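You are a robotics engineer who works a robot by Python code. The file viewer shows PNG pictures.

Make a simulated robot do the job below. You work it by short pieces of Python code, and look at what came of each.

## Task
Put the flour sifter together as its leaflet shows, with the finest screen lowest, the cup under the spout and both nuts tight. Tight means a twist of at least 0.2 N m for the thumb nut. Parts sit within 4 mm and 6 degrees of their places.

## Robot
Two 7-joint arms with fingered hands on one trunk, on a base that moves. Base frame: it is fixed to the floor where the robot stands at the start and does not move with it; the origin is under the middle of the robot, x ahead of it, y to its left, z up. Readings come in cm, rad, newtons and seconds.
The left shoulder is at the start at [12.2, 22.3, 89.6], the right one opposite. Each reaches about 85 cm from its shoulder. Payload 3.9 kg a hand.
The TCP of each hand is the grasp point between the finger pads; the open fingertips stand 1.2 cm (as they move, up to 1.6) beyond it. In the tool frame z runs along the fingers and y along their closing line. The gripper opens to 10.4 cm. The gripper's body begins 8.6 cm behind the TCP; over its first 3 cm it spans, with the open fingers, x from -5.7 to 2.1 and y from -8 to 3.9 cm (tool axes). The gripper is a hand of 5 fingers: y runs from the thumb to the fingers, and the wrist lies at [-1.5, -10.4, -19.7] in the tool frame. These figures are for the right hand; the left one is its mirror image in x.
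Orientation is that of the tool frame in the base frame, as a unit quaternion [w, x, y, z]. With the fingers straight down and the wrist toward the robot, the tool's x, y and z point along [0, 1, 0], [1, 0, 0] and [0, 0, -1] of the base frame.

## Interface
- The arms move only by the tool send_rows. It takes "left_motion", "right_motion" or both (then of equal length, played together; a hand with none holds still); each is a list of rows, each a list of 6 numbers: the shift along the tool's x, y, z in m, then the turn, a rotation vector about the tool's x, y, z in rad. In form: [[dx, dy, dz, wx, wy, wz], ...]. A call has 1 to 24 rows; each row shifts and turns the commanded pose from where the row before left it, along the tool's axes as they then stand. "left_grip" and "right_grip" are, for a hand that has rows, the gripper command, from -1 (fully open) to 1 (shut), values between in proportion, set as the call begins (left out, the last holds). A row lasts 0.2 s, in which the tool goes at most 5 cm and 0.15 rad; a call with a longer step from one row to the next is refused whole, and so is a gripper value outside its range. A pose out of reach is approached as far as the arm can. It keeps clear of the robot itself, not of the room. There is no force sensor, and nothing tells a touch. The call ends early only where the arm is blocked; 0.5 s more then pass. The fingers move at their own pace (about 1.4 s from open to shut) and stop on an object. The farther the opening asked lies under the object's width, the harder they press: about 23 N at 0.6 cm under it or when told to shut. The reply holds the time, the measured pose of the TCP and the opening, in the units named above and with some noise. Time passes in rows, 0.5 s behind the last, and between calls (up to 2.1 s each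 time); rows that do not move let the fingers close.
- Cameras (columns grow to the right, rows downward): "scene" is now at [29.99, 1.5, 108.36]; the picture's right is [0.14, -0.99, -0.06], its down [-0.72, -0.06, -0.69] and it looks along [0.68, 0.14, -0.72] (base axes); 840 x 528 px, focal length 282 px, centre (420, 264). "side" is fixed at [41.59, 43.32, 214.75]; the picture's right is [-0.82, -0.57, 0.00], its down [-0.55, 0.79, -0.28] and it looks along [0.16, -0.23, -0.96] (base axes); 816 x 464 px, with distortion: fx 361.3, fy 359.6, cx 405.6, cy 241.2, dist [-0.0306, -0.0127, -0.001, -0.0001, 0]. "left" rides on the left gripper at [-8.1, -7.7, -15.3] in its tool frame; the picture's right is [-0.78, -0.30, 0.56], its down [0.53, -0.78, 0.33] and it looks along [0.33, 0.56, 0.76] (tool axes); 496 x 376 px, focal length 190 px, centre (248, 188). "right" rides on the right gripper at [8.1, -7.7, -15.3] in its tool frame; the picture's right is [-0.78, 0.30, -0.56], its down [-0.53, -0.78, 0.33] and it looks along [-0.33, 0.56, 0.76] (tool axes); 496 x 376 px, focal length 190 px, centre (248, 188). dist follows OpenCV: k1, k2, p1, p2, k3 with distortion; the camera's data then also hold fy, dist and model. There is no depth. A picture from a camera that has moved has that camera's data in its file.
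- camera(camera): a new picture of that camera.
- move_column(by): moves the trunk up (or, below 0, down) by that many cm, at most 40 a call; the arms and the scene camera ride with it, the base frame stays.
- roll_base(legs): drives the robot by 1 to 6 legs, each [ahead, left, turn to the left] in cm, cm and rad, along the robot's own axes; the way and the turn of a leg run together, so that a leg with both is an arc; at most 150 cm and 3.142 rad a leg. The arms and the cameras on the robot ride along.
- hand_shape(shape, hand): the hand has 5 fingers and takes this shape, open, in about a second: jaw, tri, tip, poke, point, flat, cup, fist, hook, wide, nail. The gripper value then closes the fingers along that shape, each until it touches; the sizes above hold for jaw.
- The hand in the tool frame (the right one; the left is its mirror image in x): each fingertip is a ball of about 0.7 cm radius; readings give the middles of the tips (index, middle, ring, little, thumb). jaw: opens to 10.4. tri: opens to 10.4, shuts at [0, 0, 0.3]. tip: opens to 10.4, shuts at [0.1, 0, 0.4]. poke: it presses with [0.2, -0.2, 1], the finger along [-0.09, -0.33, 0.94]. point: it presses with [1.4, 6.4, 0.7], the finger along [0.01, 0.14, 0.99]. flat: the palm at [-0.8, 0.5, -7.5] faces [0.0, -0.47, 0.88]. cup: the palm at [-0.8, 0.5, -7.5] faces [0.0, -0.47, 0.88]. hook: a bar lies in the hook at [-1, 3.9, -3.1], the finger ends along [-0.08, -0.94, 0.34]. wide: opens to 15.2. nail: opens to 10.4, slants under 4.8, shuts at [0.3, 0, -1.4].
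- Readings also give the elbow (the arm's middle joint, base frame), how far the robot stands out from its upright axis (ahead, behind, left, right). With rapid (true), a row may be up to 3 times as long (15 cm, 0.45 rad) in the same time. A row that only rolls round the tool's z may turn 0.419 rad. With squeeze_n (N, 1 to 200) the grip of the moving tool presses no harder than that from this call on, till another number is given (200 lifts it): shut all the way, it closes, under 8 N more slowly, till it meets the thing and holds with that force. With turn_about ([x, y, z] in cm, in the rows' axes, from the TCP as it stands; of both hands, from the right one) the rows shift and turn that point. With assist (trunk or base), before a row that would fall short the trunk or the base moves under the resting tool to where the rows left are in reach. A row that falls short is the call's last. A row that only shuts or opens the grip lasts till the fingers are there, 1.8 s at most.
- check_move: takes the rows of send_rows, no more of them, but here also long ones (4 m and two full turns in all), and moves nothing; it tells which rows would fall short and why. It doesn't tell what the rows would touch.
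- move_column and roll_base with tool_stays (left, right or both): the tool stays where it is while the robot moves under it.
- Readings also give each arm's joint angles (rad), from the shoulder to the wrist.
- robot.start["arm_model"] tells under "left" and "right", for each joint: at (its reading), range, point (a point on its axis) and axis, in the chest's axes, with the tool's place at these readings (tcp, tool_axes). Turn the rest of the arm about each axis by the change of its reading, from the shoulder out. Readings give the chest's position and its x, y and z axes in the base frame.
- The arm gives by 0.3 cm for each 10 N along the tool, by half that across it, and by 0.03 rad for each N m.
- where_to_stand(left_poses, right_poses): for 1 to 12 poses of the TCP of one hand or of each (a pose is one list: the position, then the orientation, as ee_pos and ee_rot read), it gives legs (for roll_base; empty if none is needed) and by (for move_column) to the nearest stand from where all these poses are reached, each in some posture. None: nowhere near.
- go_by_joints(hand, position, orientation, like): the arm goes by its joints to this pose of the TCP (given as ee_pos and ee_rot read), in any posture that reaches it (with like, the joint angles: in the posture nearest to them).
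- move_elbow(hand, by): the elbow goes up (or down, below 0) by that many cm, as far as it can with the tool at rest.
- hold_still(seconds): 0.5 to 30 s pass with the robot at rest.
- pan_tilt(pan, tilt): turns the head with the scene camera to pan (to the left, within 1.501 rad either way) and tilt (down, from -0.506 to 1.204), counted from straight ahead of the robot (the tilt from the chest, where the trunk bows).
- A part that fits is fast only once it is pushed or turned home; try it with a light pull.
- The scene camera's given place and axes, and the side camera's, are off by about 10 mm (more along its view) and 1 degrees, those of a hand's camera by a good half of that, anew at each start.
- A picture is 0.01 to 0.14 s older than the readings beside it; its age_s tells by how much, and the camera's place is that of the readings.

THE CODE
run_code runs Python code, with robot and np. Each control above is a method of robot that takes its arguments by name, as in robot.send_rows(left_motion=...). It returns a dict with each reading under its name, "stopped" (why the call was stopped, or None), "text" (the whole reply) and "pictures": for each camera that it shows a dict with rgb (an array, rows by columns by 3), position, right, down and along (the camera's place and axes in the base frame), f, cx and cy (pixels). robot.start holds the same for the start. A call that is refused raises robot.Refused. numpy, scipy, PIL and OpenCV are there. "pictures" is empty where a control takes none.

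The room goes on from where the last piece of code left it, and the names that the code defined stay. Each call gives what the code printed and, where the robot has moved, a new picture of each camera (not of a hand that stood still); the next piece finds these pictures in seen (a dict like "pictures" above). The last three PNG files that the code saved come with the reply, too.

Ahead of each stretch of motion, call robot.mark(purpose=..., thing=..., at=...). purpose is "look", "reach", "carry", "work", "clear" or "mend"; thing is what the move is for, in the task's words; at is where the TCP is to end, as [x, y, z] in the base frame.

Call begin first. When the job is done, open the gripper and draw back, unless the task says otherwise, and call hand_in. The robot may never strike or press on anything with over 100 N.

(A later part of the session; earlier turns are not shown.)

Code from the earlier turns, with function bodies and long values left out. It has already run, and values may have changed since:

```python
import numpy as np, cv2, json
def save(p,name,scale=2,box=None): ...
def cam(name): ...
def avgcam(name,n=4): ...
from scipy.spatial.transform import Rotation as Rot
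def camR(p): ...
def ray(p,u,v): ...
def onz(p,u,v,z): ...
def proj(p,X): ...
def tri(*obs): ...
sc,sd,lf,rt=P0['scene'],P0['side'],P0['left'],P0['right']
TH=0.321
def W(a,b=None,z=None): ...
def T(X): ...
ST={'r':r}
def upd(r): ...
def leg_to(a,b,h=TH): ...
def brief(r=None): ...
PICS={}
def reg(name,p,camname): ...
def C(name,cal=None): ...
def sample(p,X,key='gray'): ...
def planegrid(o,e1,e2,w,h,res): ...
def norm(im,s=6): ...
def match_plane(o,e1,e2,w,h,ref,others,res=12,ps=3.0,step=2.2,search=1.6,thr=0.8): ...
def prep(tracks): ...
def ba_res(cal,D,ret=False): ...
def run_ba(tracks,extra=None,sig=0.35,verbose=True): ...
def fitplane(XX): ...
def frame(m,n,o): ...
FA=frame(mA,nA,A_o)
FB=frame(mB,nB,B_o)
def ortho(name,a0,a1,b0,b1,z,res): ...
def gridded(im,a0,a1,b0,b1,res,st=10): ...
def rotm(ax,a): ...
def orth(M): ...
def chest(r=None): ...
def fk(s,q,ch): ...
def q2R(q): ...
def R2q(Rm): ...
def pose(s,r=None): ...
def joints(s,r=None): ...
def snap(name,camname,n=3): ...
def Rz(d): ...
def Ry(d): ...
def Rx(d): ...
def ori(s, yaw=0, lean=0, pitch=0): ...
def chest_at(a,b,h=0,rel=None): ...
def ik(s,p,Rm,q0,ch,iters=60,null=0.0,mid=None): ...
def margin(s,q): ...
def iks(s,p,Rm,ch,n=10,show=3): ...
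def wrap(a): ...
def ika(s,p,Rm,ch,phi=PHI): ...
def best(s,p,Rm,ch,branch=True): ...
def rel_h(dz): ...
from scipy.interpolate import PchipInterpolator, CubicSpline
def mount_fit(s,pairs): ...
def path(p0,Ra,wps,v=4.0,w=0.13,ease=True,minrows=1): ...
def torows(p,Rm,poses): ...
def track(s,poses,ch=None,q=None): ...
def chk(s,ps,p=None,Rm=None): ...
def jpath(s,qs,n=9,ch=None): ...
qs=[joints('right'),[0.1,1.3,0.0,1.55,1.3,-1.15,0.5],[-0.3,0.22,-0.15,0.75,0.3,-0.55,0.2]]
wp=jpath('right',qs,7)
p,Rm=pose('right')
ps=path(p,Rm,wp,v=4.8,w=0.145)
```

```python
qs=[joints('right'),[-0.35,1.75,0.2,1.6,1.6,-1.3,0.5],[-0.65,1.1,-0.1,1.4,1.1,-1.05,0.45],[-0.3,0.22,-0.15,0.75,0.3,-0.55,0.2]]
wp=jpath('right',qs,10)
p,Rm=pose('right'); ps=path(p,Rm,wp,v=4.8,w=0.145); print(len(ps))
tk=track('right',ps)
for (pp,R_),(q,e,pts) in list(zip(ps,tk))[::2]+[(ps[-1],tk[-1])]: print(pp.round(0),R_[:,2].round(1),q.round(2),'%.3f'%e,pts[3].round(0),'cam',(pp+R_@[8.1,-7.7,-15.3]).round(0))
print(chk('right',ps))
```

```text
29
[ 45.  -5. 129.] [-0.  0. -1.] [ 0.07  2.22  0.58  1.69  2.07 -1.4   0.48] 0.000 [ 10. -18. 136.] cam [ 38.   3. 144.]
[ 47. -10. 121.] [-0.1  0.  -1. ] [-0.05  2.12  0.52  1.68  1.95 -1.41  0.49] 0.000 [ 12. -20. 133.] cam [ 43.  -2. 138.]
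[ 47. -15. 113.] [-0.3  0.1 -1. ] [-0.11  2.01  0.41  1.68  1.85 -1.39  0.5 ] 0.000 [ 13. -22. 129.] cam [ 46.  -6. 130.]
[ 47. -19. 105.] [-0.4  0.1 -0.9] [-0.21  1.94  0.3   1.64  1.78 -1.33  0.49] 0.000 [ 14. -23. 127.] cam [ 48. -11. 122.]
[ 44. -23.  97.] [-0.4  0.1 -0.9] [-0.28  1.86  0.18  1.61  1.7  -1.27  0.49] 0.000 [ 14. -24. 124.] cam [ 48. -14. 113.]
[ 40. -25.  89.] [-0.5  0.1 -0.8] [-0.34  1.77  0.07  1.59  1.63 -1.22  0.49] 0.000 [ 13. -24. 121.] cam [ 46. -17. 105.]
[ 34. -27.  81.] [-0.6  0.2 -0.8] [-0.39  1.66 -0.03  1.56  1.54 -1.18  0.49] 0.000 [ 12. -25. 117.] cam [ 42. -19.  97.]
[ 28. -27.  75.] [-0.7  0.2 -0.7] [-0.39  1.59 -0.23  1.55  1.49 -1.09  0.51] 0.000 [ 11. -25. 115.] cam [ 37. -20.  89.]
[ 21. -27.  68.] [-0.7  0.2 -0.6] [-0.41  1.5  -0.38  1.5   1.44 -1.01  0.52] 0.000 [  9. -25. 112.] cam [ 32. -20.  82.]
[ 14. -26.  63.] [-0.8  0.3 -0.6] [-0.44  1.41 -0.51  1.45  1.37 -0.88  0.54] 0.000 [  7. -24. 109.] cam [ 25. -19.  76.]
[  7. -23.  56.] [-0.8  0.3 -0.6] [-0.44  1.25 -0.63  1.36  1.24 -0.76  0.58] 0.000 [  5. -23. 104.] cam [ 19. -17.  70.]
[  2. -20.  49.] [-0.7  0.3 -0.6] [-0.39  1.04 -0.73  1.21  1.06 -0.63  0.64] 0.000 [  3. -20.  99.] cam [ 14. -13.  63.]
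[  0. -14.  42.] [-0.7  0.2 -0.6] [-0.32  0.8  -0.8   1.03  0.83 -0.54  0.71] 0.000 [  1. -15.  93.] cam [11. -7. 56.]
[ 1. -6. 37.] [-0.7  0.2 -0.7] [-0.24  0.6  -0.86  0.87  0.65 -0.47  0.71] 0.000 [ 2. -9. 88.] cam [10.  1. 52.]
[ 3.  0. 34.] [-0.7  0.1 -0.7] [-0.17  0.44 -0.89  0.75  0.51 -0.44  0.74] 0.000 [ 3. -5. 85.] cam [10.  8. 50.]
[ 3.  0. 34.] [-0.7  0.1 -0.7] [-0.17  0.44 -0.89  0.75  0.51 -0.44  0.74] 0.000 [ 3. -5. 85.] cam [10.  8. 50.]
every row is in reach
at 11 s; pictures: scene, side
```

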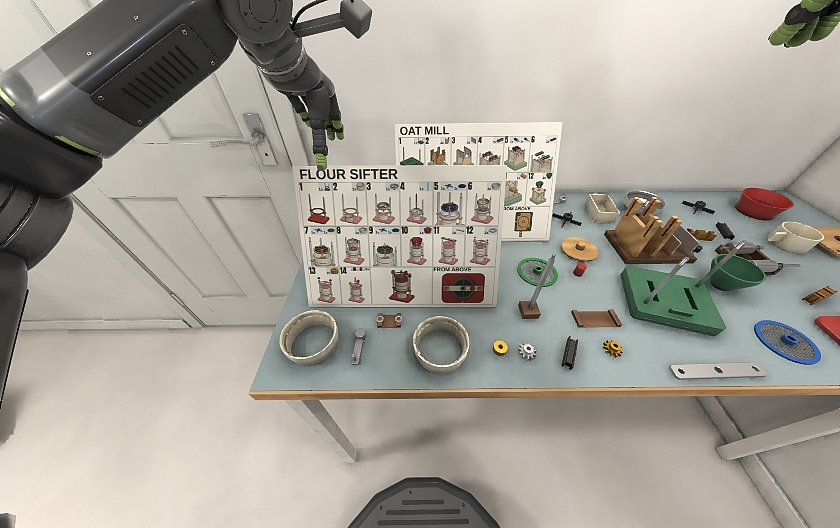

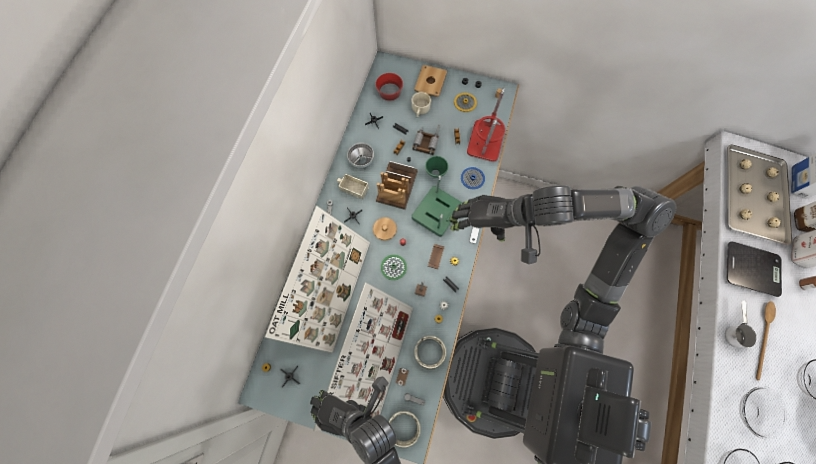

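```python
pf,Rf=fk('right',np.array([-0.3,0.22,-0.15,0.75,0.3,-0.55,0.2]),chest())[:2]
wp=[((32,-22,113),ori('right',-20,0,-15)),((16,-31,88),ori('right',-30,10,-25)),((7,-22,57),ori('right',-15,10,-35)),(pf,Rf)]
p,Rm=pose('right'); ps=path(p,Rm,wp,v=4.8,w=0.145); print(len(ps))
tk=track('right',ps)
for (pp,R_),(q,e,pts) in list(zip(ps,tk))[::2]+[(ps[-1],tk[-1])]: print(pp.round(0),R_[:,2].round(1),q.round(2),'%.3f'%e,pts[3].round(0),'cam',(pp+R_@[8.1,-7.7,-15.3]).round(0))
print(robot.check_move(right_motion=torows(p,Rm,ps[1::2]+[ps[-1]]))['text'])
```

```text
29
[ 43.  -5. 129.] [-0.  0. -1.] [ 0.14  2.2   0.56  1.72  2.08 -1.44  0.48] 0.000 [  9. -18. 135.] cam [ 36.   3. 145.]
[ 40. -12. 124.] [-0.1  0.  -1. ] [ 0.35  2.01  0.36  1.8   1.95 -1.57  0.49] 0.000 [  6. -22. 130.] cam [ 35.  -4. 140.]
[ 36. -18. 119.] [-0.2  0.1 -1. ] [ 0.77  1.93 -0.13  1.86  1.85 -1.64  0.45] 0.000 [  3. -23. 125.] cam [ 33.  -9. 135.]
[ 32. -22. 112.] [-0.2  0.1 -1. ] [ 1.02  2.07 -0.6   1.92  1.85 -1.5   0.39] 0.000 [ -2. -22. 125.] cam [ 31. -14. 129.]
[ 27. -26. 106.] [-0.3  0.2 -0.9] [ 1.2   2.2  -0.99  1.94  1.85 -1.36  0.26] 0.000 [ -7. -20. 123.] cam [ 27. -18. 123.]
[ 22. -29.  99.] [-0.3  0.3 -0.9] [ 1.34  2.28 -1.33  1.9   1.82 -1.24  0.14] 0.000 [-10. -19. 121.] cam [ 23. -23. 116.]
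[ 17. -31.  91.] [-0.3  0.3 -0.9] [ 1.41  2.31 -1.61  1.82  1.8  -1.11  0.03] 0.000 [-11. -18. 119.] cam [ 20. -26. 109.]
[ 14. -31.  83.] [-0.3  0.4 -0.9] [ 1.44  2.28 -1.87  1.75  1.8  -0.94 -0.08] 0.000 [-11. -18. 118.] cam [ 17. -26. 101.]
[ 11. -29.  75.] [-0.4  0.3 -0.9] [ 1.47  2.18 -2.18  1.68  1.82 -0.72 -0.19] 0.000 [ -9. -20. 117.] cam [ 15. -24.  93.]
[  9. -26.  66.] [-0.4  0.3 -0.8] [ 1.39  1.9  -2.55  1.58  2.2  -0.34 -0.47] 0.000 [ -1. -24. 116.] cam [ 13. -22.  84.]
[  7. -23.  58.] [-0.5  0.3 -0.8] [-0.83  1.4  -0.55  1.43  2.8  -0.17 -0.99] 0.000 [  5. -24. 110.] cam [ 12. -18.  76.]
[  6. -18.  51.] [-0.6  0.3 -0.8] [-0.19  1.24 -1.26  1.32  2.08 -0.05 -0.26] 0.000 [  7. -23. 103.] cam [ 11. -13.  69.]
[  4. -13.  45.] [-0.6  0.2 -0.8] [ 0.38  0.97 -2.15  1.19  2.38  0.19 -0.19] 0.000 [ 14. -18.  96.] cam [11. -7. 61.]
[ 3. -5. 39.] [-0.7  0.2 -0.7] [ 0.42  0.62 -2.43  0.99  2.77  0.25 -0.26] 0.000 [ 17. -10.  89.] cam [10.  1. 55.]
[ 3.  0. 34.] [-0.7  0.1 -0.7] [ 0.34  0.36 -2.57  0.7   2.86  0.15 -0.12] 0.035 [16. -3. 85.] cam [10.  8. 50.]
[ 3.  0. 34.] [-0.7  0.1 -0.7] [ 0.34  0.36 -2.57  0.7   2.86  0.15 -0.12] 0.035 [16. -3. 85.] cam [10.  8. 50.]
right hand would fall short: row 11, 12, 13, 14, 15 (row 11: joint 2, 3 at its end (1 is at the shoulder); short by 4.5 cm and 0.035 rad; another posture of the arm reaches the last pose; with assist the robot looks for a place from which the rows are in reach)
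right fingertips at the last pose, as now bent (base frame): [[5.7, 1.3, 30.5], [5.8, -0.4, 30.4], [6.1, -2.1, 30.9], [7.5, -3.4, 32.4], [-2.4, 0.8, 38.9]]
at 11 s; pictures: scene, side
```

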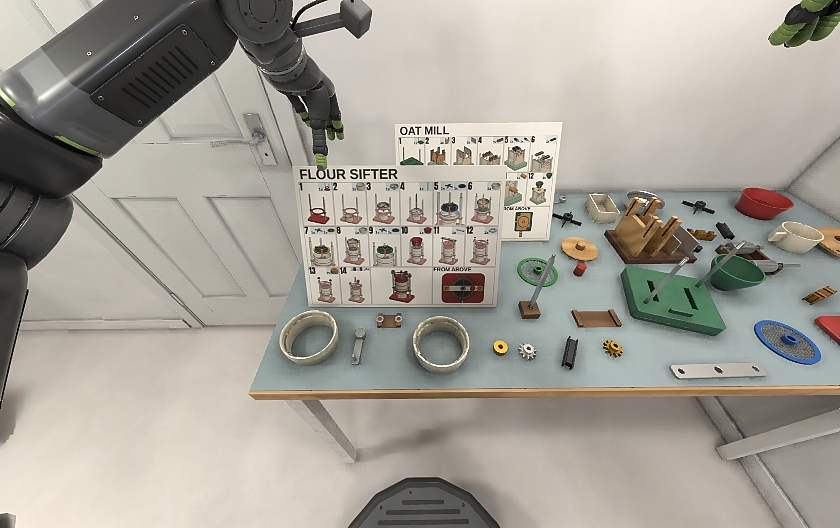

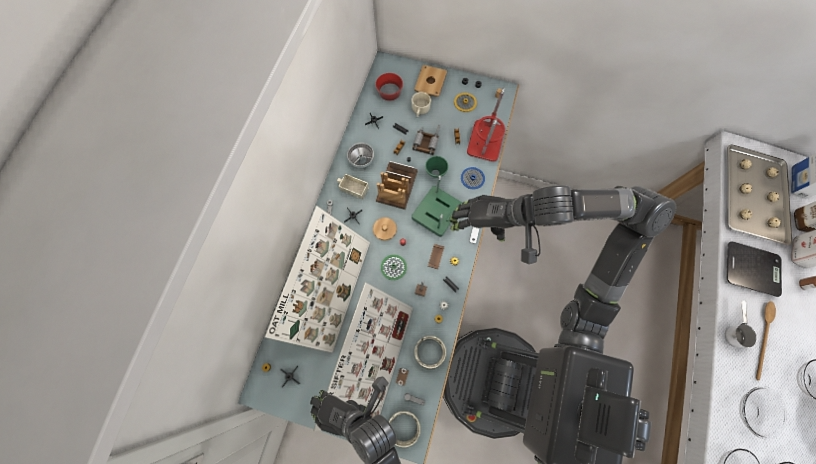

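```python
def roll(a,b,h=0,**kw):
    r=upd(robot.roll_base(legs=[leg_to(a,b,TH+h)],**kw)); return r
robot.mark(purpose="reach",thing="cup",at=W(75.5,-66,86).tolist())
roll(12,-8,-0.45); brief()
snap('s3','scene',5); snap('r3','right',3); snap('l3','left',3)
save(PICS['s3'],'a.png',3,(330,150,750,450))
```

```text
t 13.6 robot a,b [12.101 -7.375] h -0.124 trunk [-26.8, 12.3] out [66.2, 38.4, 45.1, 54.7] head [-0.002, 0.749]
  left T [ 71.4   -19.072 114.5  ] w 10.37 jaw q [1.819, 0.545, -1.246, 1.456, 1.18, -1.602, 0.843] elbowT [ 56.386  13.615 121.12 ]
  right T [ 31.669 -53.748 130.48 ] w 10.36 jaw q [0.143, 2.278, 0.548, 1.695, 2.145, -1.384, 0.454] elbowT [ -5.718 -50.063 137.25 ]
at 14 s; pictures: scene, right, left, side, a.png
```

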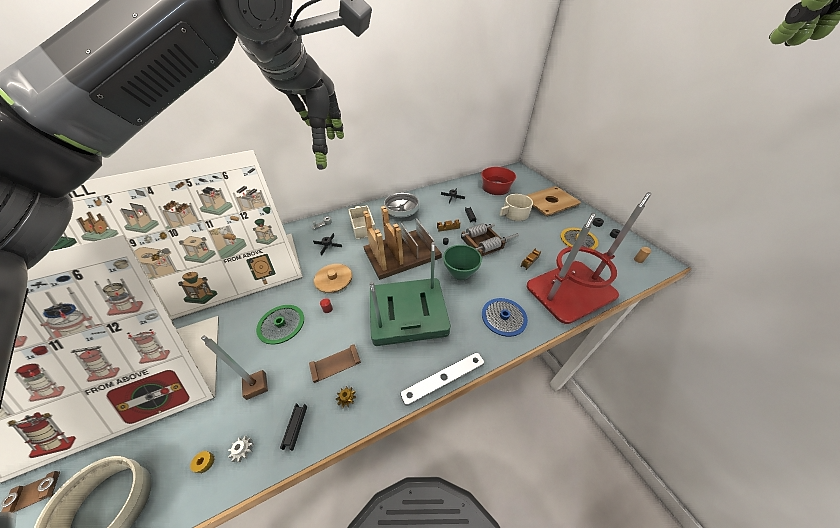

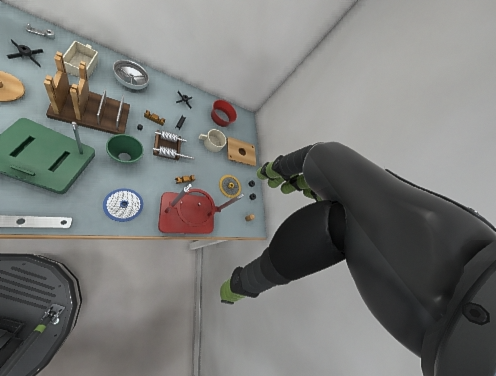

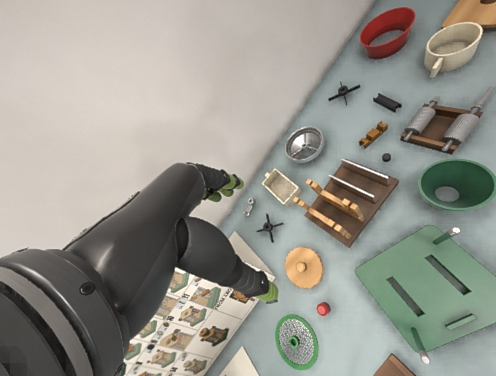

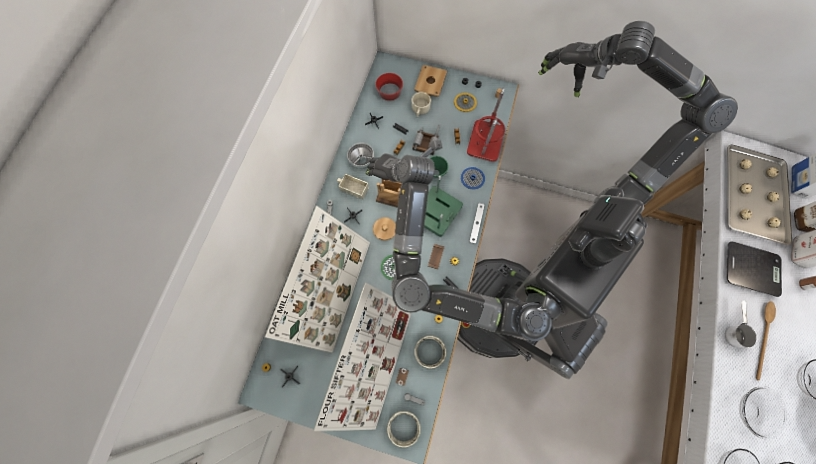

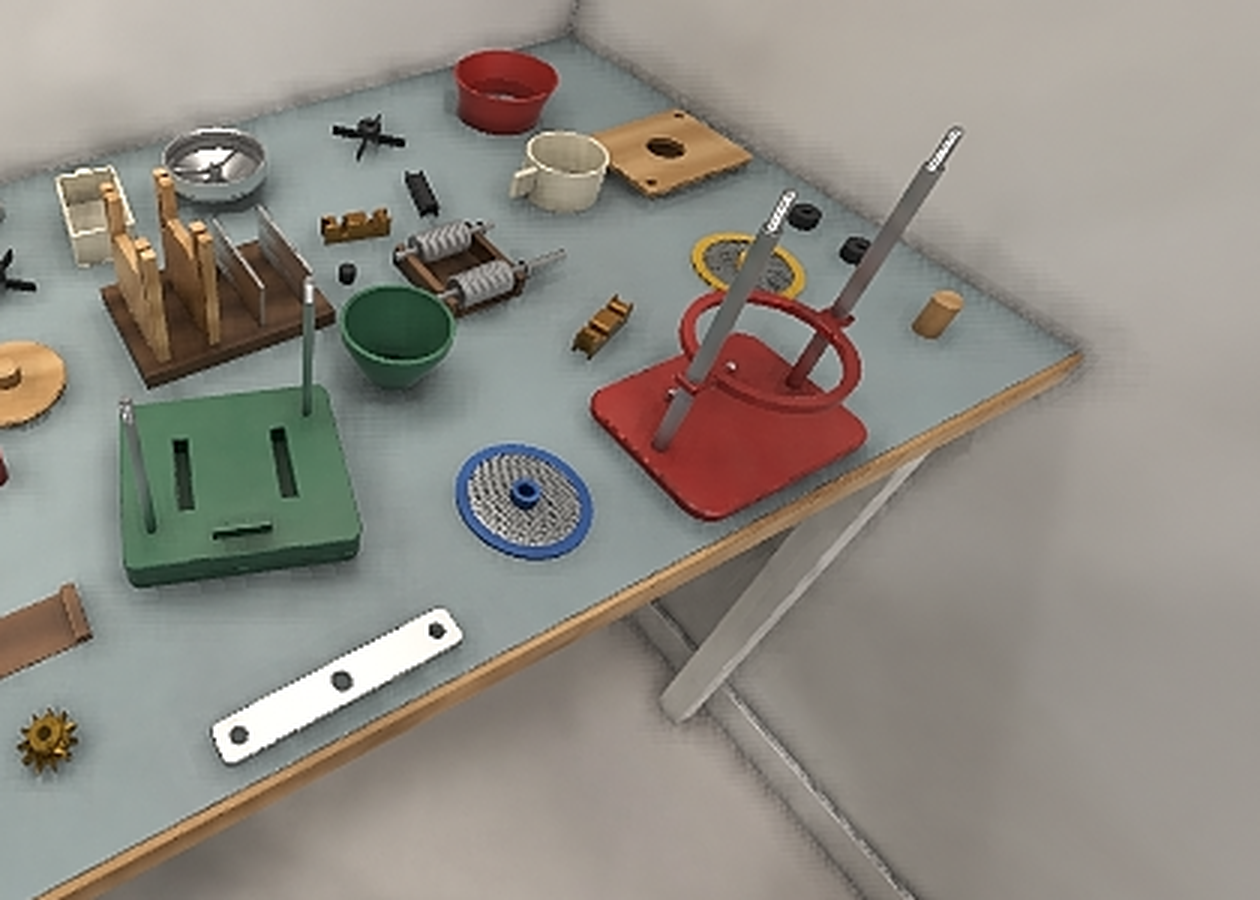

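```python
qs=[joints('right'),[-0.4,1.75,0.15,1.65,1.6,-1.3,0.5],[-0.65,1.1,-0.1,1.45,1.1,-1.05,0.45],[-0.3,0.22,-0.15,0.75,0.3,-0.55,0.2]]
wp=jpath('right',qs,10)
p,Rm=pose('right'); ps=path(p,Rm,wp,v=4.8,w=0.145); print(len(ps))
tk=track('right',ps)
for (pp,R_),(q,e,pts) in list(zip(ps,tk))[::2]+[(ps[-1],tk[-1])]: print(pp.round(0),R_[:,2].round(1),q.round(2),'%.3f'%e,pts[3].round(0),'cam',(pp+R_@[8.1,-7.7,-15.3]).round(0),'wr',pts[5].round(0))
print(robot.check_move(right_motion=torows(p,Rm,ps[1::2]+[ps[-1]]))['text'])
```

```text
29
[ 32. -55. 128.] [-0.  0. -1.] [ 0.08  2.22  0.58  1.7   2.08 -1.41  0.47] 0.000 [ -5. -52. 136.] cam [ 29. -45. 144.] wr [ 22. -52. 148.]
[ 31. -60. 121.] [-0.1  0.1 -1. ] [-0.04  2.12  0.51  1.7   1.97 -1.42  0.49] 0.000 [ -4. -55. 133.] cam [ 31. -51. 137.] wr [ 25. -58. 142.]
[ 30. -64. 113.] [-0.2  0.2 -1. ] [-0.15  2.05  0.42  1.68  1.89 -1.39  0.49] 0.000 [ -3. -56. 130.] cam [ 33. -56. 130.] wr [ 26. -63. 135.]
[ 27. -67. 105.] [-0.3  0.2 -0.9] [-0.23  1.97  0.31  1.68  1.81 -1.36  0.49] 0.000 [ -3. -58. 127.] cam [ 32. -60. 121.] wr [ 26. -66. 127.]
[ 23. -68.  97.] [-0.4  0.3 -0.9] [-0.29  1.89  0.18  1.67  1.73 -1.3   0.5 ] 0.000 [ -4. -59. 125.] cam [ 31. -62. 113.] wr [ 24. -69. 119.]
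[ 19. -69.  89.] [-0.5  0.4 -0.8] [-0.36  1.81  0.07  1.65  1.66 -1.24  0.5 ] 0.000 [ -4. -59. 122.] cam [ 28. -64. 105.] wr [ 22. -71. 111.]
[ 13. -68.  82.] [-0.5  0.4 -0.7] [-0.42  1.71 -0.04  1.63  1.57 -1.18  0.5 ] 0.000 [ -6. -59. 118.] cam [ 24. -64.  97.] wr [ 18. -71. 103.]
[  7. -66.  75.] [-0.6  0.5 -0.7] [-0.39  1.58 -0.19  1.6   1.47 -1.15  0.5 ] 0.000 [ -8. -59. 114.] cam [ 19. -63.  90.] wr [ 14. -70.  96.]
[  1. -63.  69.] [-0.6  0.5 -0.6] [-0.43  1.51 -0.35  1.56  1.43 -1.02  0.51] 0.000 [ -9. -58. 112.] cam [ 14. -61.  83.] wr [  9. -68.  89.]
[ -4. -59.  63.] [-0.6  0.6 -0.6] [-0.45  1.41 -0.49  1.51  1.36 -0.89  0.54] 0.000 [-11. -57. 109.] cam [  9. -58.  77.] wr [  3. -65.  83.]
[ -9. -55.  56.] [-0.6  0.6 -0.6] [-0.44  1.25 -0.61  1.41  1.23 -0.76  0.59] 0.000 [-12. -54. 104.] cam [  4. -54.  70.] wr [ -1. -61.  77.]
[-11. -50.  49.] [-0.5  0.5 -0.6] [-0.39  1.04 -0.71  1.25  1.03 -0.64  0.65] 0.000 [-13. -50.  98.] cam [  2. -49.  63.] wr [ -4. -55.  70.]
[-11. -44.  42.] [-0.6  0.5 -0.7] [-0.32  0.8  -0.78  1.05  0.81 -0.54  0.7 ] 0.000 [-12. -45.  93.] cam [  1. -42.  57.] wr [ -5. -48.  63.]
[ -8. -37.  37.] [-0.6  0.5 -0.7] [-0.24  0.6  -0.84  0.87  0.64 -0.46  0.7 ] 0.000 [ -9. -41.  88.] cam [  3. -34.  52.] wr [ -3. -42.  58.]
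[ -4. -32.  34.] [-0.6  0.4 -0.7] [-0.17  0.44 -0.87  0.75  0.5  -0.44  0.72] 0.000 [ -6. -37.  85.] cam [  6. -29.  50.] wr [  1. -37.  56.]
[ -4. -32.  34.] [-0.6  0.4 -0.7] [-0.17  0.44 -0.87  0.75  0.5  -0.44  0.72] 0.000 [ -6. -37.  85.] cam [  6. -29.  50.] wr [  1. -37.  56.]
every row is in reach
right fingertips at the last pose, as now bent (base frame): [[9.8, -32.7, 30.3], [9.2, -34.3, 30.3], [8.8, -36.0, 30.7], [9.4, -37.7, 32.2], [2.3, -29.7, 38.7]]
at 14 s; pictures: scene, side
```

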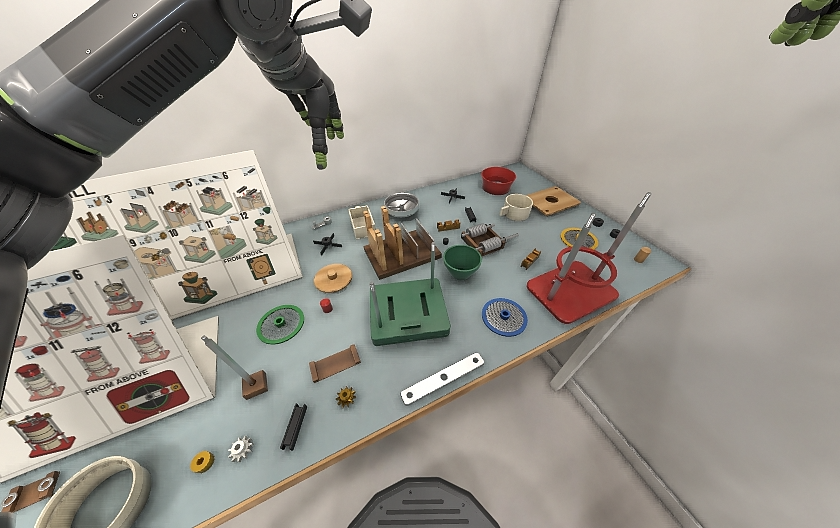

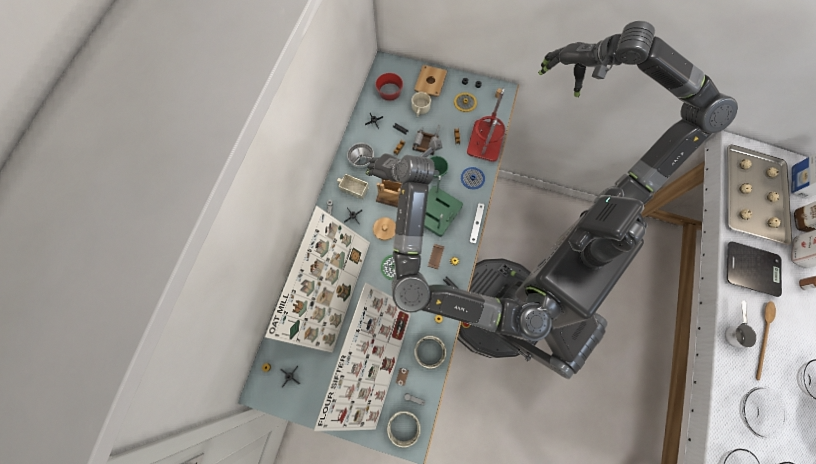

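```python
def send(s,poses,p=None,Rm=None,grip=None,squeeze=None,**kw):
    if p is None: p,Rm=pose(s)
    rows=torows(p,Rm,poses); n=len(rows); k=int(np.ceil(n/24)); i=0
    while i<n:
        m=min(24,n-i); a={s+'_motion':rows[i:i+m]}
        if i==0 and grip is not None: a[s+'_grip']=float(grip)
        if i==0 and squeeze is not None: a['squeeze_n']=squeeze
        r=upd(robot.send_rows(**a,**kw)); i+=m
        if r['stopped'] or 'short' in r['text']: print(r['text']); break
    return r
robot.mark(purpose="clear",thing="right arm, kept away from the wall",at=W(ps[-1][0]).tolist())
r=send('right',ps); brief(); print(r['pictures'].keys()); print(r['text'][:300])
for st in [(16,-44,-0.35),(15,-46,-0.45),(14,-42,-0.5)]:
    print(st,best('left',[75.3,-66,86],ori('left',0,30),chest_at(*st)),best('left',[70,-64,105],ori('left',10,30),chest_at(*st)))
```

```text
t 20.5 robot a,b [12.104 -7.365] h -0.124 trunk [-26.8, 12.3] out [66.1, 38.5, 45.3, 40.7] head [-0.002, 0.749]
  left T [ 71.346 -18.949 114.61 ] w 10.37 jaw q [1.817, 0.545, -1.246, 1.457, 1.18, -1.6, 0.843] elbowT [ 56.44   13.492 121.35 ]
  right T [ -4.062 -31.898  34.62 ] w 10.37 jaw q [-0.237, 0.379, -0.641, 0.764, 0.428, -0.485, 0.581] elbowT [ -6.548 -35.033  85.25 ]
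dict_keys([])
time: 20.5
left_ee_pos: [73.68, 4.53, 114.61]
left_ee_rot: [-0.002, 0.749, 0.662, 0.001]
left_width: 10.37
left_shape: jaw
left_fingertips: [[-0.68, 5.76, 0.23], [1.08, 5.92, 0.44], [2.79, 5.99, 0.07], [4.3, 5.64, -1.87], [-0.07, -5.88, 0.17]]
left_joint angles: [1.817, 0.545, -1.246, 1.457, 1.18, -
(16, -44, -0.35) (np.float64(0.73), array([ 1.34,  0.33, -1.54,  1.35,  0.64, -0.95,  1.83]), array([ 57., -26., 106.])) (np.float64(0.76), array([ 1.94,  0.36, -1.78,  1.68,  1.06, -1.23,  2.16]), array([ 57., -25., 124.]))
(15, -46, -0.45) (np.float64(0.93), array([ 1.38,  0.53, -1.6 ,  1.49,  0.64, -0.94,  1.91]), array([ 59., -26., 108.])) (np.float64(0.71), array([ 1.96,  0.55, -1.8 ,  1.8 ,  1.04, -1.25,  2.19]), array([ 58., -25., 124.]))
(14, -42, -0.5) (np.float64(0.88), array([ 1.38,  0.48, -1.59,  1.38,  0.65, -0.94,  1.91]), array([ 59., -26., 108.])) (np.float64(0.74), array([ 1.93,  0.5 , -1.79,  1.7 ,  1.03, -1.27,  2.17]), array([ 58., -25., 124.]))
at 20 s; pictures: scene, right, side
```

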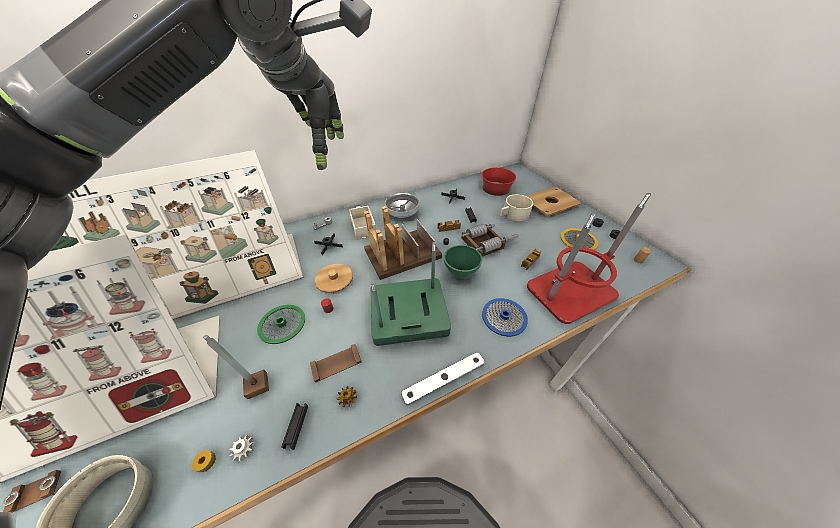

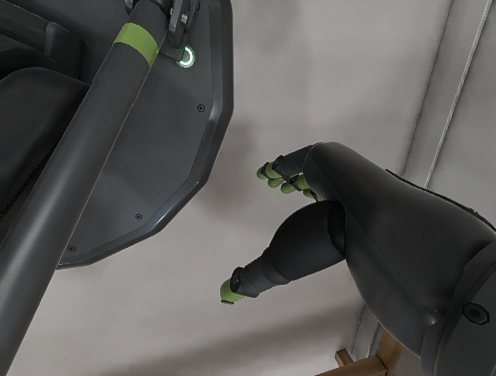

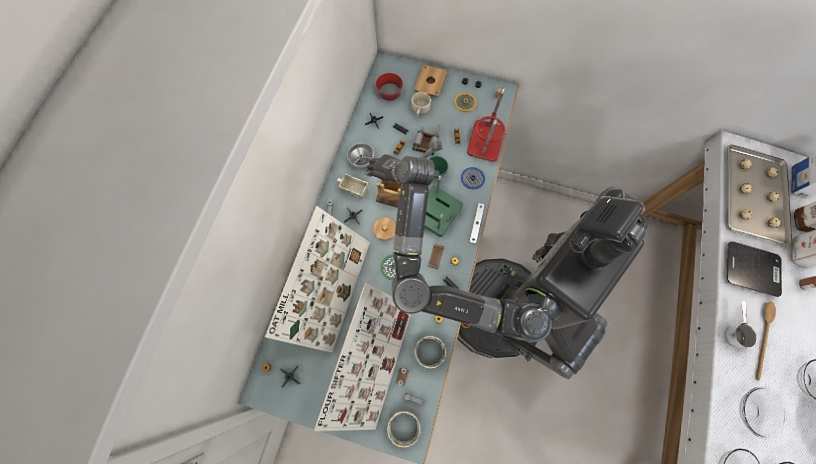

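```python
REL0=chest_at(0,0,0)
res=[]
for lean in (25,35):
  for a in (3,6,9,12):
    for b in (-44,-48,-52):
      for h in (-0.5,-0.65,-0.8,-0.95):
        ch=chest_at(a,b,h)
        m=[best('left',p,ori('left',90,lean),ch)[0] for p in ([31,-62,88],[39,-62,87])]+[best('left',[75.3,-66,86],ori('left',0,lean),ch)[0]]
        res.append((float(min(m)),lean,a,b,h,np.array(m)))
res.sort(key=lambda x:-x[0])
for x in res[:20]: print(x)
ch=chest_at(7,-48,-0.8)
for p,y in (([75.3,-66,86],0),([62,-50,100],20),([45,-42,100],50),([32,-52,92],80),([31,-62,88],90),([39,-62,87],90)): print(best('left',p,ori('left',y,30),ch))
```

```text
(0.37, 25, 12, -52, -0.95, array([0.38, 0.37, 0.56]))
(0.36, 25, 6, -48, -0.95, array([0.4 , 0.36, 0.85]))
(0.36, 25, 9, -48, -0.95, array([0.39, 0.36, 0.73]))
(0.36, 25, 9, -52, -0.95, array([0.38, 0.36, 0.66]))
(0.35, 25, 6, -52, -0.8, array([0.37, 0.35, 0.9 ]))
(0.34, 25, 3, -48, -0.8, array([0.37, 0.34, 1.11]))
(0.34, 25, 3, -52, -0.65, array([0.34, 0.34, 1.13]))
(0.34, 25, 3, -52, -0.95, array([0.35, 0.34, 0.9 ]))
(0.34, 25, 6, -44, -0.95, array([0.4 , 0.34, 0.93]))
(0.34, 25, 9, -52, -0.8, array([0.34, 0.38, 0.78]))
(0.33, 25, 6, -48, -0.8, array([0.33, 0.34, 0.99]))
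(0.33, 25, 6, -52, -0.95, array([0.36, 0.33, 0.78]))
(0.33, 25, 9, -44, -0.95, array([0.33, 0.36, 0.82]))
(0.33, 25, 12, -48, -0.95, array([0.33, 0.41, 0.63]))
(0.32, 25, 3, -48, -0.95, array([0.4 , 0.32, 0.97]))
(0.32, 25, 3, -52, -0.8, array([0.39, 0.32, 1.03]))
(0.32, 35, 9, -52, -0.95, array([0.32, 0.35, 0.65]))
(0.31, 25, 3, -44, -0.8, array([0.31, 0.33, 1.1 ]))
(0.31, 25, 3, -44, -0.95, array([0.37, 0.31, 1.06]))
(0.3, 25, 12, -44, -0.95, array([0.3 , 0.38, 0.72]))
(np.float64(0.92), array([ 0.69,  0.86, -0.59,  1.59,  0.53, -1.08,  1.45]), array([ 52., -28.,  98.]))
(np.float64(0.07), array([ 2.6 , -0.26,  2.5 ,  2.45, -0.53, -0.6 , -1.46]), array([ 33., -53., 141.]))
(-1, None, None)
(np.float64(0.16), array([ 1.77,  0.05, -1.94,  2.36,  1.96, -1.82, -1.64]), array([ 47., -57., 119.]))
(np.float64(0.28), array([ 1.82, -0.12, -2.07,  1.88,  2.02, -1.71, -1.88]), array([ 43., -61., 120.]))
(np.float64(0.33), array([ 1.87,  0.03, -2.2 ,  1.88,  1.92, -1.67, -2.07]), array([ 47., -57., 122.]))
at 20 s; pictures: none, as the robot has not moved
```

```python
s3,r3,l3,s2,r2,sd1=[C(n) for n in ('s3','r3','l3','s2','r2','sd1')]
f3=lambda x,y:(330+x/3,150+y/3)
print('rod L top',tri((s3,*f3(790,194)),(r2,230+694/6,250+448/6),(sd1,230+1059/4,30+368/4)))
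print('rod R top',tri((s3,*f3(956,131)),(r2,230+868/6,250+534/6),(sd1,230+1093/4,30+240/4)))
print('green rod R',tri((s3,*f3(309,282)),(C('sc0'),604,87)),'L',tri((s3,*f3(127,402)),(C('sc0'),487,120)))
print('rack',tri((s3,*f3(163,172)),(C('sc0'),497,83)))
save(PICS['s3'],'a.png',8,(515,180,665,330))
save(PICS['l3'],'b.png',8,(350,0,496,100))
```

```text
rod L top (array([ 44.65, -54.17, 106.6 ]), [0.43, 0.23, 0.39])
rod R top (array([ 44.54, -67.96, 106.84]), [0.33, 0.27, 0.25])
green rod R (array([ 58.01, -32.09,  98.43]), [0.03, 0.03]) L (array([ 53.74, -18.22,  98.41]), [0.12, 0.12])
rack (array([ 79.19, -29.78,  94.67]), [0.11, 0.11])
at 20 s; pictures: a.png, b.png
```

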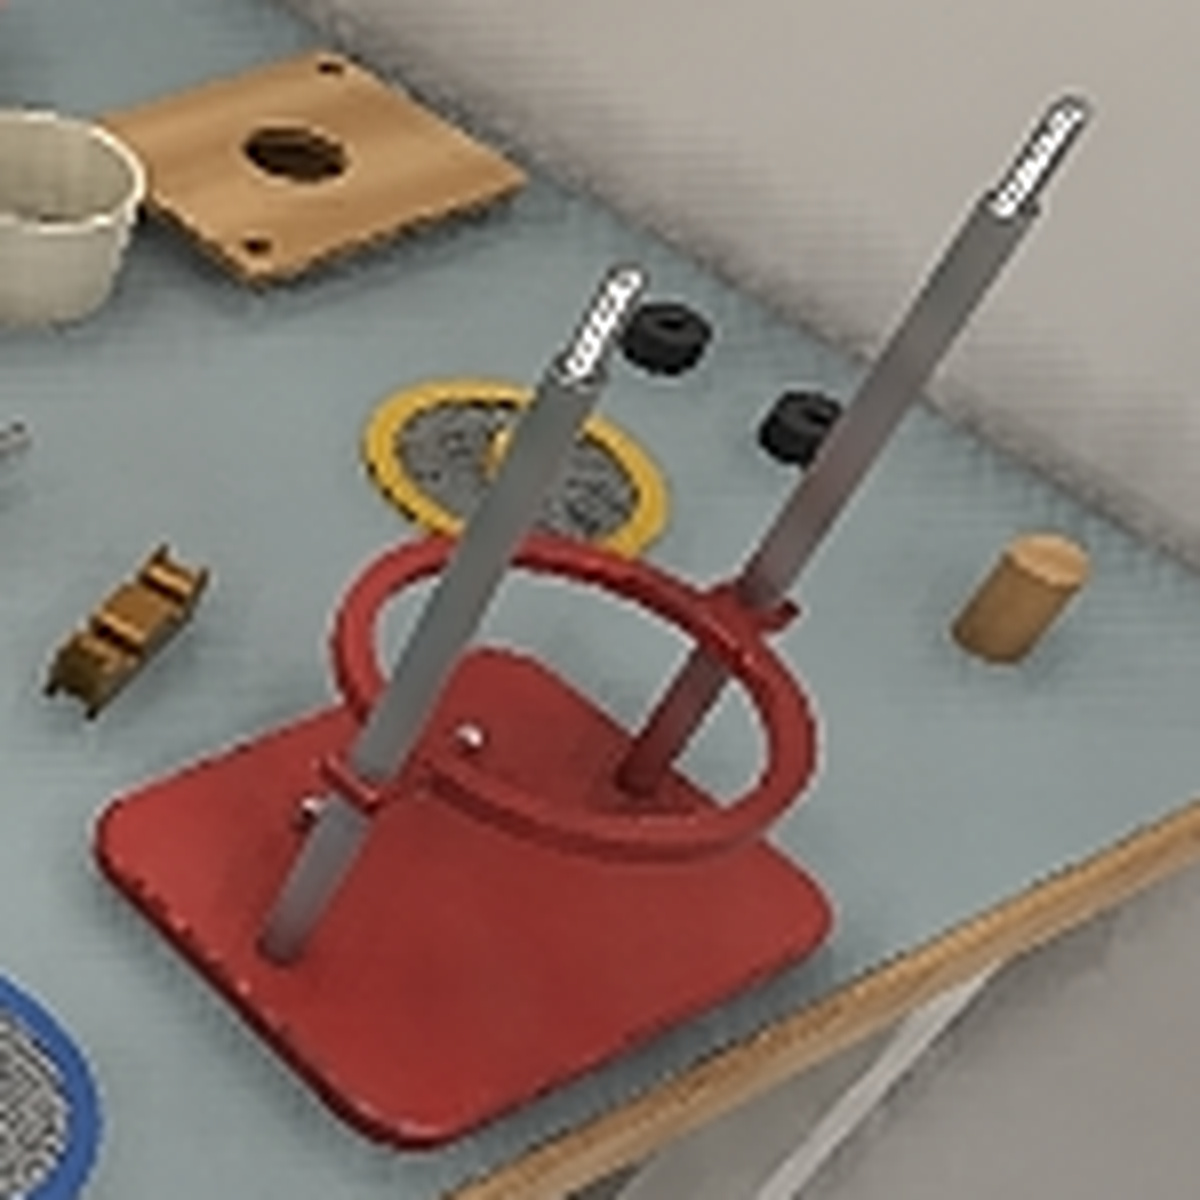

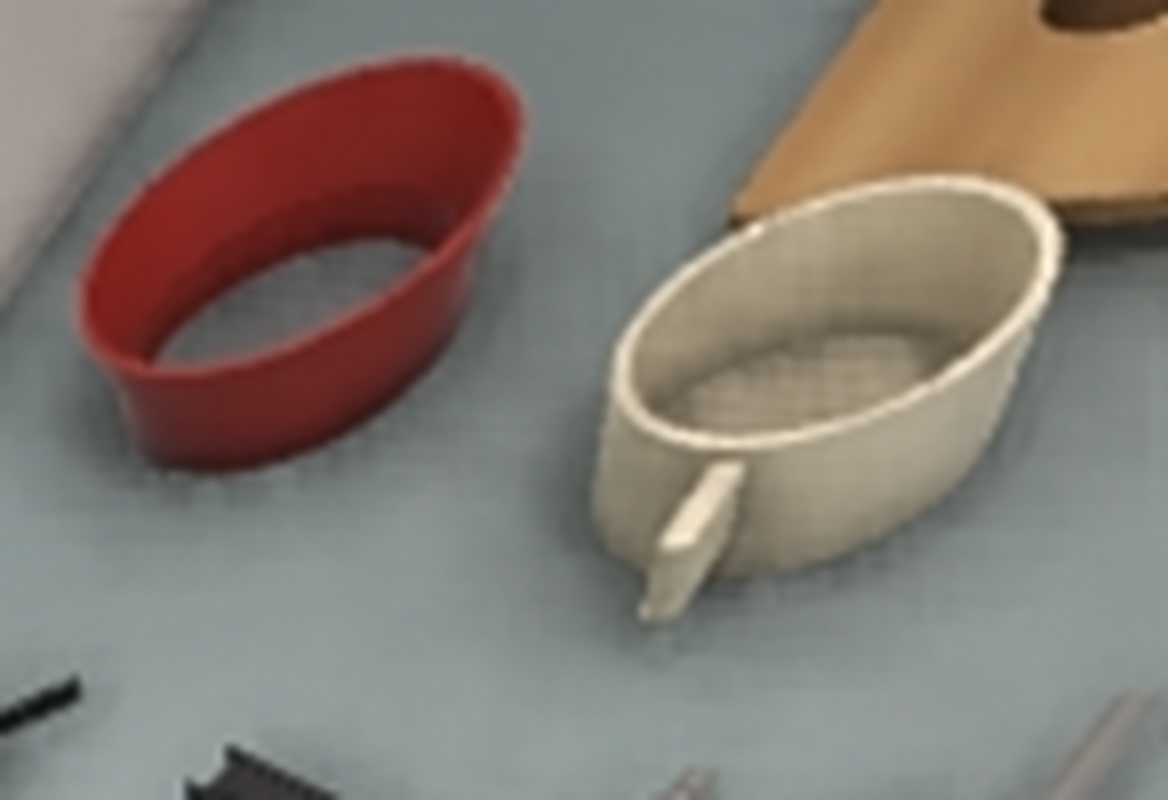

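```python
def vline(a,b,z0,z1,st=1.0): zs=np.linspace(z0,z1,int((z1-z0)/st)+2); return np.c_[np.full(len(zs),a),np.full(len(zs),b),zs]
def circ(a,b,z,r,n=36): t=np.linspace(0,2*np.pi,n,endpoint=False); return np.c_[a+r*np.cos(t),b+r*np.sin(t),np.full(n,z)]
def boxpts(a0,a1,b0,b1,z,st=1.5): A,B=np.meshgrid(np.linspace(a0,a1,int(abs(a1-a0)/st)+2),np.linspace(b0,b1,int(abs(b1-b0)/st)+2)); return np.c_[A.ravel(),B.ravel(),np.full(A.size,z)]
OBS={'rodL':(vline(44.6,-54.05,84,106.8),0.6),'rodR':(vline(44.6,-68.05,84,106.8),0.6),'sring':(circ(44.6,-61.05,92,5.2),0.6),
 'grodR':(vline(58,-32.1,84,98.4),0.4),'grodL':(vline(53.7,-18.2,84,98.4),0.4),'gbase':(boxpts(49,62,-32,-18,85),0.5),
 'rack':(np.vstack([boxpts(69.5,79.5,-30.5,-24.5,94.7),boxpts(69.5,79.5,-39,-33,89.5),boxpts(68,80.5,-41,-22.5,84)]),0.3),
 'ghopper':(circ(60.5,-42,88,4.4),0.3),'rollers':(boxpts(64,73.5,-59,-48.5,86),0.3),'tray':(boxpts(85,97,-30,-22.5,86),0.2),
 'shaft':(vline(54,6,84,101),0.6),'hopper':(circ(91.5,-74,87.5,5.6),0.2),'funnel':(circ(92.5,-39.5,86,5.3),0.2),
 'leafA':(planegrid(FA[0]+FA[1]*1.5+FA[2]*1.3,FA[1],FA[2],43,31,0.8).reshape(-1,3),0.6),'leafB':(planegrid(FB[0]+FB[1]*1.5+FB[2]*1.3,FB[1],FB[2],43,31,0.8).reshape(-1,3),0.6)}
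def segd(P,a,b):
    d=b-a; t=np.clip((P-a)@d/max(d@d,1e-9),0,1); return np.linalg.norm(P-a-t[:,None]*d,axis=1)
def caps(s,p,Rm,pts,w=10.4):
    m=np.array([1 if s=='right' else -1,1,1]); L=lambda *v:p+Rm@(np.array(v,float)*m); h=w/2+0.7
    c={'upper':(pts[1],pts[3],6.8),'fore':(pts[3],pts[5],5.6),'wrist':(pts[5],L(-1.5,-4,-11),4.2),'cam':(L(8.1,-7.7,-15.3),L(9,-8.8,-17),2.6),'stalk':(L(9,-9,-17),L(0,-8,-16.5),1.2),
       'palmI':(L(0.6,-3,-10.5),L(0.6,2.5,-7.3),1.8),'palmL':(L(-4,-3,-10.5),L(-4.2,2.3,-7.8),1.7),'palmM':(L(-1.7,-3,-10.5),L(-1.7,2.5,-7.3),1.8),
       'thumb':(L(0,-h,0),L(0.3,-3.6,-8),0.9),'index':(L(0.6,h,0.2),L(0.8,max(h,3),-4),0.8),'ring':(L(-2.8,h,0),L(-2.7,max(h,3),-4),0.8),'little':(L(-4.3,h,-1.6),L(-4.5,max(h,3),-5),0.8)}
    return c
def clear(s,p,Rm,pts,w=10.4,skip=(),held=None):
    out=[]; c=caps(s,p,Rm,pts,w)
    if held is not None: c['held']=(p+Rm@held[0],p+Rm@held[1],held[2])
    for k,(a,b,r_) in c.items():
        for n,(P,ro) in OBS.items():
            if n not in skip: out.append((segd(P,a,b).min()-r_-ro,k,n))
        for e in (a,b):
            out.append((e[1]+95-r_,k,'wallR')); out.append((102.5-e[0]-r_,k,'wallB'))
            if k!='held' and k not in('thumb','index','ring','little'): out.append((np.hypot(max(37-e[0],0),max(e[2]-82.5,0))-r_,k,'table'))
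    out.sort(); return out
def sim(s,ps,ch=None,q=None,w=10.4,skip=(),held=None,every=2):
    tk=track(s,ps,ch,q)
    for i,((pp,R_),(q_,e,pts)) in enumerate(zip(ps,tk)):
        cl=clear(s,pp,R_,pts,w,skip,held)
        if i%every==0 or i==len(ps)-1 or e>2e-3: print(i,pp.round(0),q_.round(2),'ERR%.3f'%e if e>2e-3 else '','el',pts[3].round(0),'%.1f %s-%s'%cl[0])
    return tk[-1][0]
ch=chest_at(6,-50,-0.65); Z=Rz(np.degrees(-0.65+0.445))
p,Rm,_,_=fk('left',joints('left'),ch)
ps=path(p,Rm,[((75.3,-60,96),ori('left',0,30)),((75.3,-66,86),None)])
q=sim('left',ps,ch,joints('left'),w=4)
ps2=path(*ps[-1],[((74,-65,98),ori('left',5,30)),((60,-65,115),ori('left',35,30)),((44,-67,116),ori('left',65,30)),((31,-63,106),ori('left',90,30)),((29,-61,88),None),((39,-61,88),None)])
q=sim('left',ps2,ch,q,w=1)
```

```text
0 [ 63. -71. 114.] [ 1.82  0.64 -1.29  1.51  1.2  -1.54  0.88]  el [ 54. -35. 121.] 15.5 upper-rodL
2 [ 69. -65. 109.] [ 1.72  0.87 -1.32  1.6   1.18 -1.37  0.99]  el [ 54. -28. 118.] 13.2 upper-grodR
4 [ 73. -62. 104.] [ 1.6   1.   -1.32  1.61  1.12 -1.2   1.13]  el [ 53. -24. 115.] 10.6 upper-grodL
6 [ 75. -60.  99.] [ 1.46  1.06 -1.32  1.62  1.02 -1.04  1.36]  el [ 52. -22. 113.] 7.7 upper-grodL
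8 [ 75. -61.  93.] [ 1.33  1.05 -1.33  1.61  0.88 -0.93  1.56]  el [ 52. -22. 110.] 5.5 upper-grodL
10 [ 75. -65.  87.] [ 1.23  0.9  -1.34  1.48  0.75 -0.86  1.64]  el [ 53. -26. 107.] 2.3 fore-grodR
11 [ 75. -66.  86.] [ 1.21  0.86 -1.33  1.44  0.72 -0.85  1.65]  el [ 53. -27. 106.] 1.7 fore-grodR
0 [ 75. -66.  88.] [ 1.23  0.88 -1.31  1.48  0.73 -0.9   1.65]  el [ 53. -27. 107.] 2.6 fore-grodR
2 [ 74. -65.  95.] [ 1.33  0.92 -1.26  1.59  0.79 -1.1   1.66]  el [ 53. -26. 110.] 6.0 fore-grodR
4 [ 73. -65. 102.] [ 1.45  0.89 -1.22  1.69  0.8  -1.36  1.79]  el [ 54. -27. 112.] 8.0 upper-grodR
6 [ 68. -65. 109.] [ 1.65  0.83 -1.27  1.79  0.86 -1.68  2.01]  el [ 54. -30. 116.] 11.5 upper-grodR
8 [ 62. -65. 114.] [ 1.97  0.73 -1.52  1.86  1.08 -1.86  2.34]  el [ 53. -32. 124.] 15.8 wrist-rodR
10 [ 56. -65. 115.] [ 2.31  0.53 -1.86  1.89  1.43 -1.86  2.76]  el [ 49. -35. 133.] 12.1 thumb-rodR
12 [ 48. -67. 116.] [ 2.74  0.09 -2.27  1.84  2.01 -1.57  3.  ]  el [ 35. -42. 144.] 7.4 ring-rodR
14 [ 41. -67. 115.] [ 2.97 -0.26 -2.42  1.76  2.48 -1.5   3.  ] ERR0.011 el [ 22. -46. 145.] 8.0 thumb-rodR
15 [ 38. -66. 114.] [ 2.97 -0.37 -2.44  1.7   2.63 -1.54  3.  ] ERR0.085 el [ 20. -49. 144.] 8.4 index-rodR
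16 [ 34. -65. 111.] [ 2.97 -0.4  -2.46  1.72  2.74 -1.54  3.  ] ERR0.166 el [ 20. -49. 144.] 9.9 index-rodR
17 [ 32. -64. 108.] [ 2.97 -0.4  -2.5   1.78  2.86 -1.5   3.  ] ERR0.254 el [ 20. -49. 144.] 11.7 thumb-rodR
18 [ 31. -63. 105.] [ 2.97 -0.4  -2.51  1.85  2.86 -1.43  3.  ] ERR0.311 el [ 20. -49. 144.] 12.8 thumb-rodR
19 [ 30. -62. 101.] [ 2.97 -0.4  -2.51  1.96  2.86 -1.3   3.  ] ERR0.359 el [ 20. -49. 144.] 11.3 index-sring
20 [ 30. -62.  96.] [ 2.97 -0.4  -2.51  2.09  2.86 -1.13  3.  ] ERR0.423 el [ 20. -49. 144.] 8.8 index-sring
21 [ 29. -61.  92.] [ 2.87 -0.4  -2.56  2.12  2.86 -1.02  3.  ] ERR0.486 el [ 22. -51. 143.] 8.1 index-sring
22 [ 29. -61.  89.] [ 2.76 -0.4  -2.57  2.12  2.86 -0.93  3.  ] ERR0.532 el [ 24. -53. 141.] 8.9 index-sring
23 [ 29. -61.  88.] [ 2.74 -0.4  -2.57  2.12  2.86 -0.91  3.  ] ERR0.544 el [ 25. -53. 141.] 9.0 index-sring
24 [ 32. -61.  88.] [ 2.72 -0.4  -2.57  2.1   2.86 -0.91  3.  ] ERR0.529 el [ 25. -54. 141.] 6.6 index-sring
25 [ 37. -61.  88.] [ 2.86 -0.4  -2.57  2.15  2.86 -0.95  3.  ] ERR0.504 el [ 22. -51. 143.] 2.5 index-sring
26 [ 39. -61.  88.] [ 2.88 -0.4  -2.57  2.15  2.86 -0.94  3.  ] ERR0.514 el [ 22. -51. 143.] 0.6 index-sring
at 20 s; pictures: none, as the robot has not moved
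```

```python
def bestc(s,p,Rm,ch,cond):
    Q,el,mg=ika(s,p,Rm,ch); ok=(el[:,1]>-87)&((el[:,2]>93)|(el[:,0]<28))&cond(Q)
    if not ok.any(): return -1,None,None
    i=np.argmax(np.where(ok,mg,-1)); return round(float(mg[i]),2),Q[i].round(2),el[i].round(0)
res=[]
for lean in (20,30,45):
 for dz in (0,12):
  for a in (-6,0,8):
    for b in (-48,-54,-60):
      for h in (0,-0.3,-0.6,-0.9):
        ch=chest_at(a,b,h,rel_h(dz))
        m=[bestc('left',p,ori('left',90,lean),ch,lambda Q:(Q[:,5]<0)&(Q[:,6]>0)) for p in ([31,-61,88],[39,-61,87])]
        res.append((min(x[0] for x in m),lean,dz,a,b,h,m[1][1],m[1][2]))
res.sort(key=lambda x:-x[0])
for x in res[:8]: print(x)
```

```text
(0.16, 45, 12, 8, -60, 0, array([-0.1 , -0.25, -0.99,  1.65, -1.26, -1.82,  2.54]), array([  6., -47.,  96.]))
(0.15, 45, 12, -6, -60, 0, array([ 0.36, -0.23, -0.94,  1.35, -0.87, -1.83,  2.61]), array([  7., -47.,  97.]))
(0.15, 45, 12, 0, -60, -0.3, array([ 0.02, -0.21, -0.69,  1.68, -1.19, -1.85,  2.53]), array([  7., -47.,  95.]))
(0.14, 45, 12, -6, -60, -0.3, array([ 0.16, -0.2 , -0.59,  1.57, -1.1 , -1.8 ,  2.51]), array([  5., -48.,  96.]))
(0.14, 45, 12, 0, -60, 0, array([ 0.13, -0.26, -0.92,  1.51, -1.09, -1.81,  2.54]), array([  6., -47.,  96.]))
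(0.13, 45, 12, -6, -60, -0.6, array([ 0.01, -0.18, -0.33,  1.79, -1.18, -1.8 ,  2.48]), array([  5., -48.,  95.]))
(0.11, 45, 12, 8, -60, -0.3, array([-0.21, -0.25, -0.77,  1.77, -1.36, -1.84,  2.58]), array([  7., -46.,  97.]))
(0.1, 45, 12, -6, -60, -0.9, array([-0.15, -0.16, -0.09,  1.99, -1.18, -1.83,  2.51]), array([  6., -47.,  95.]))
at 20 s; pictures: none, as the robot has not moved
```

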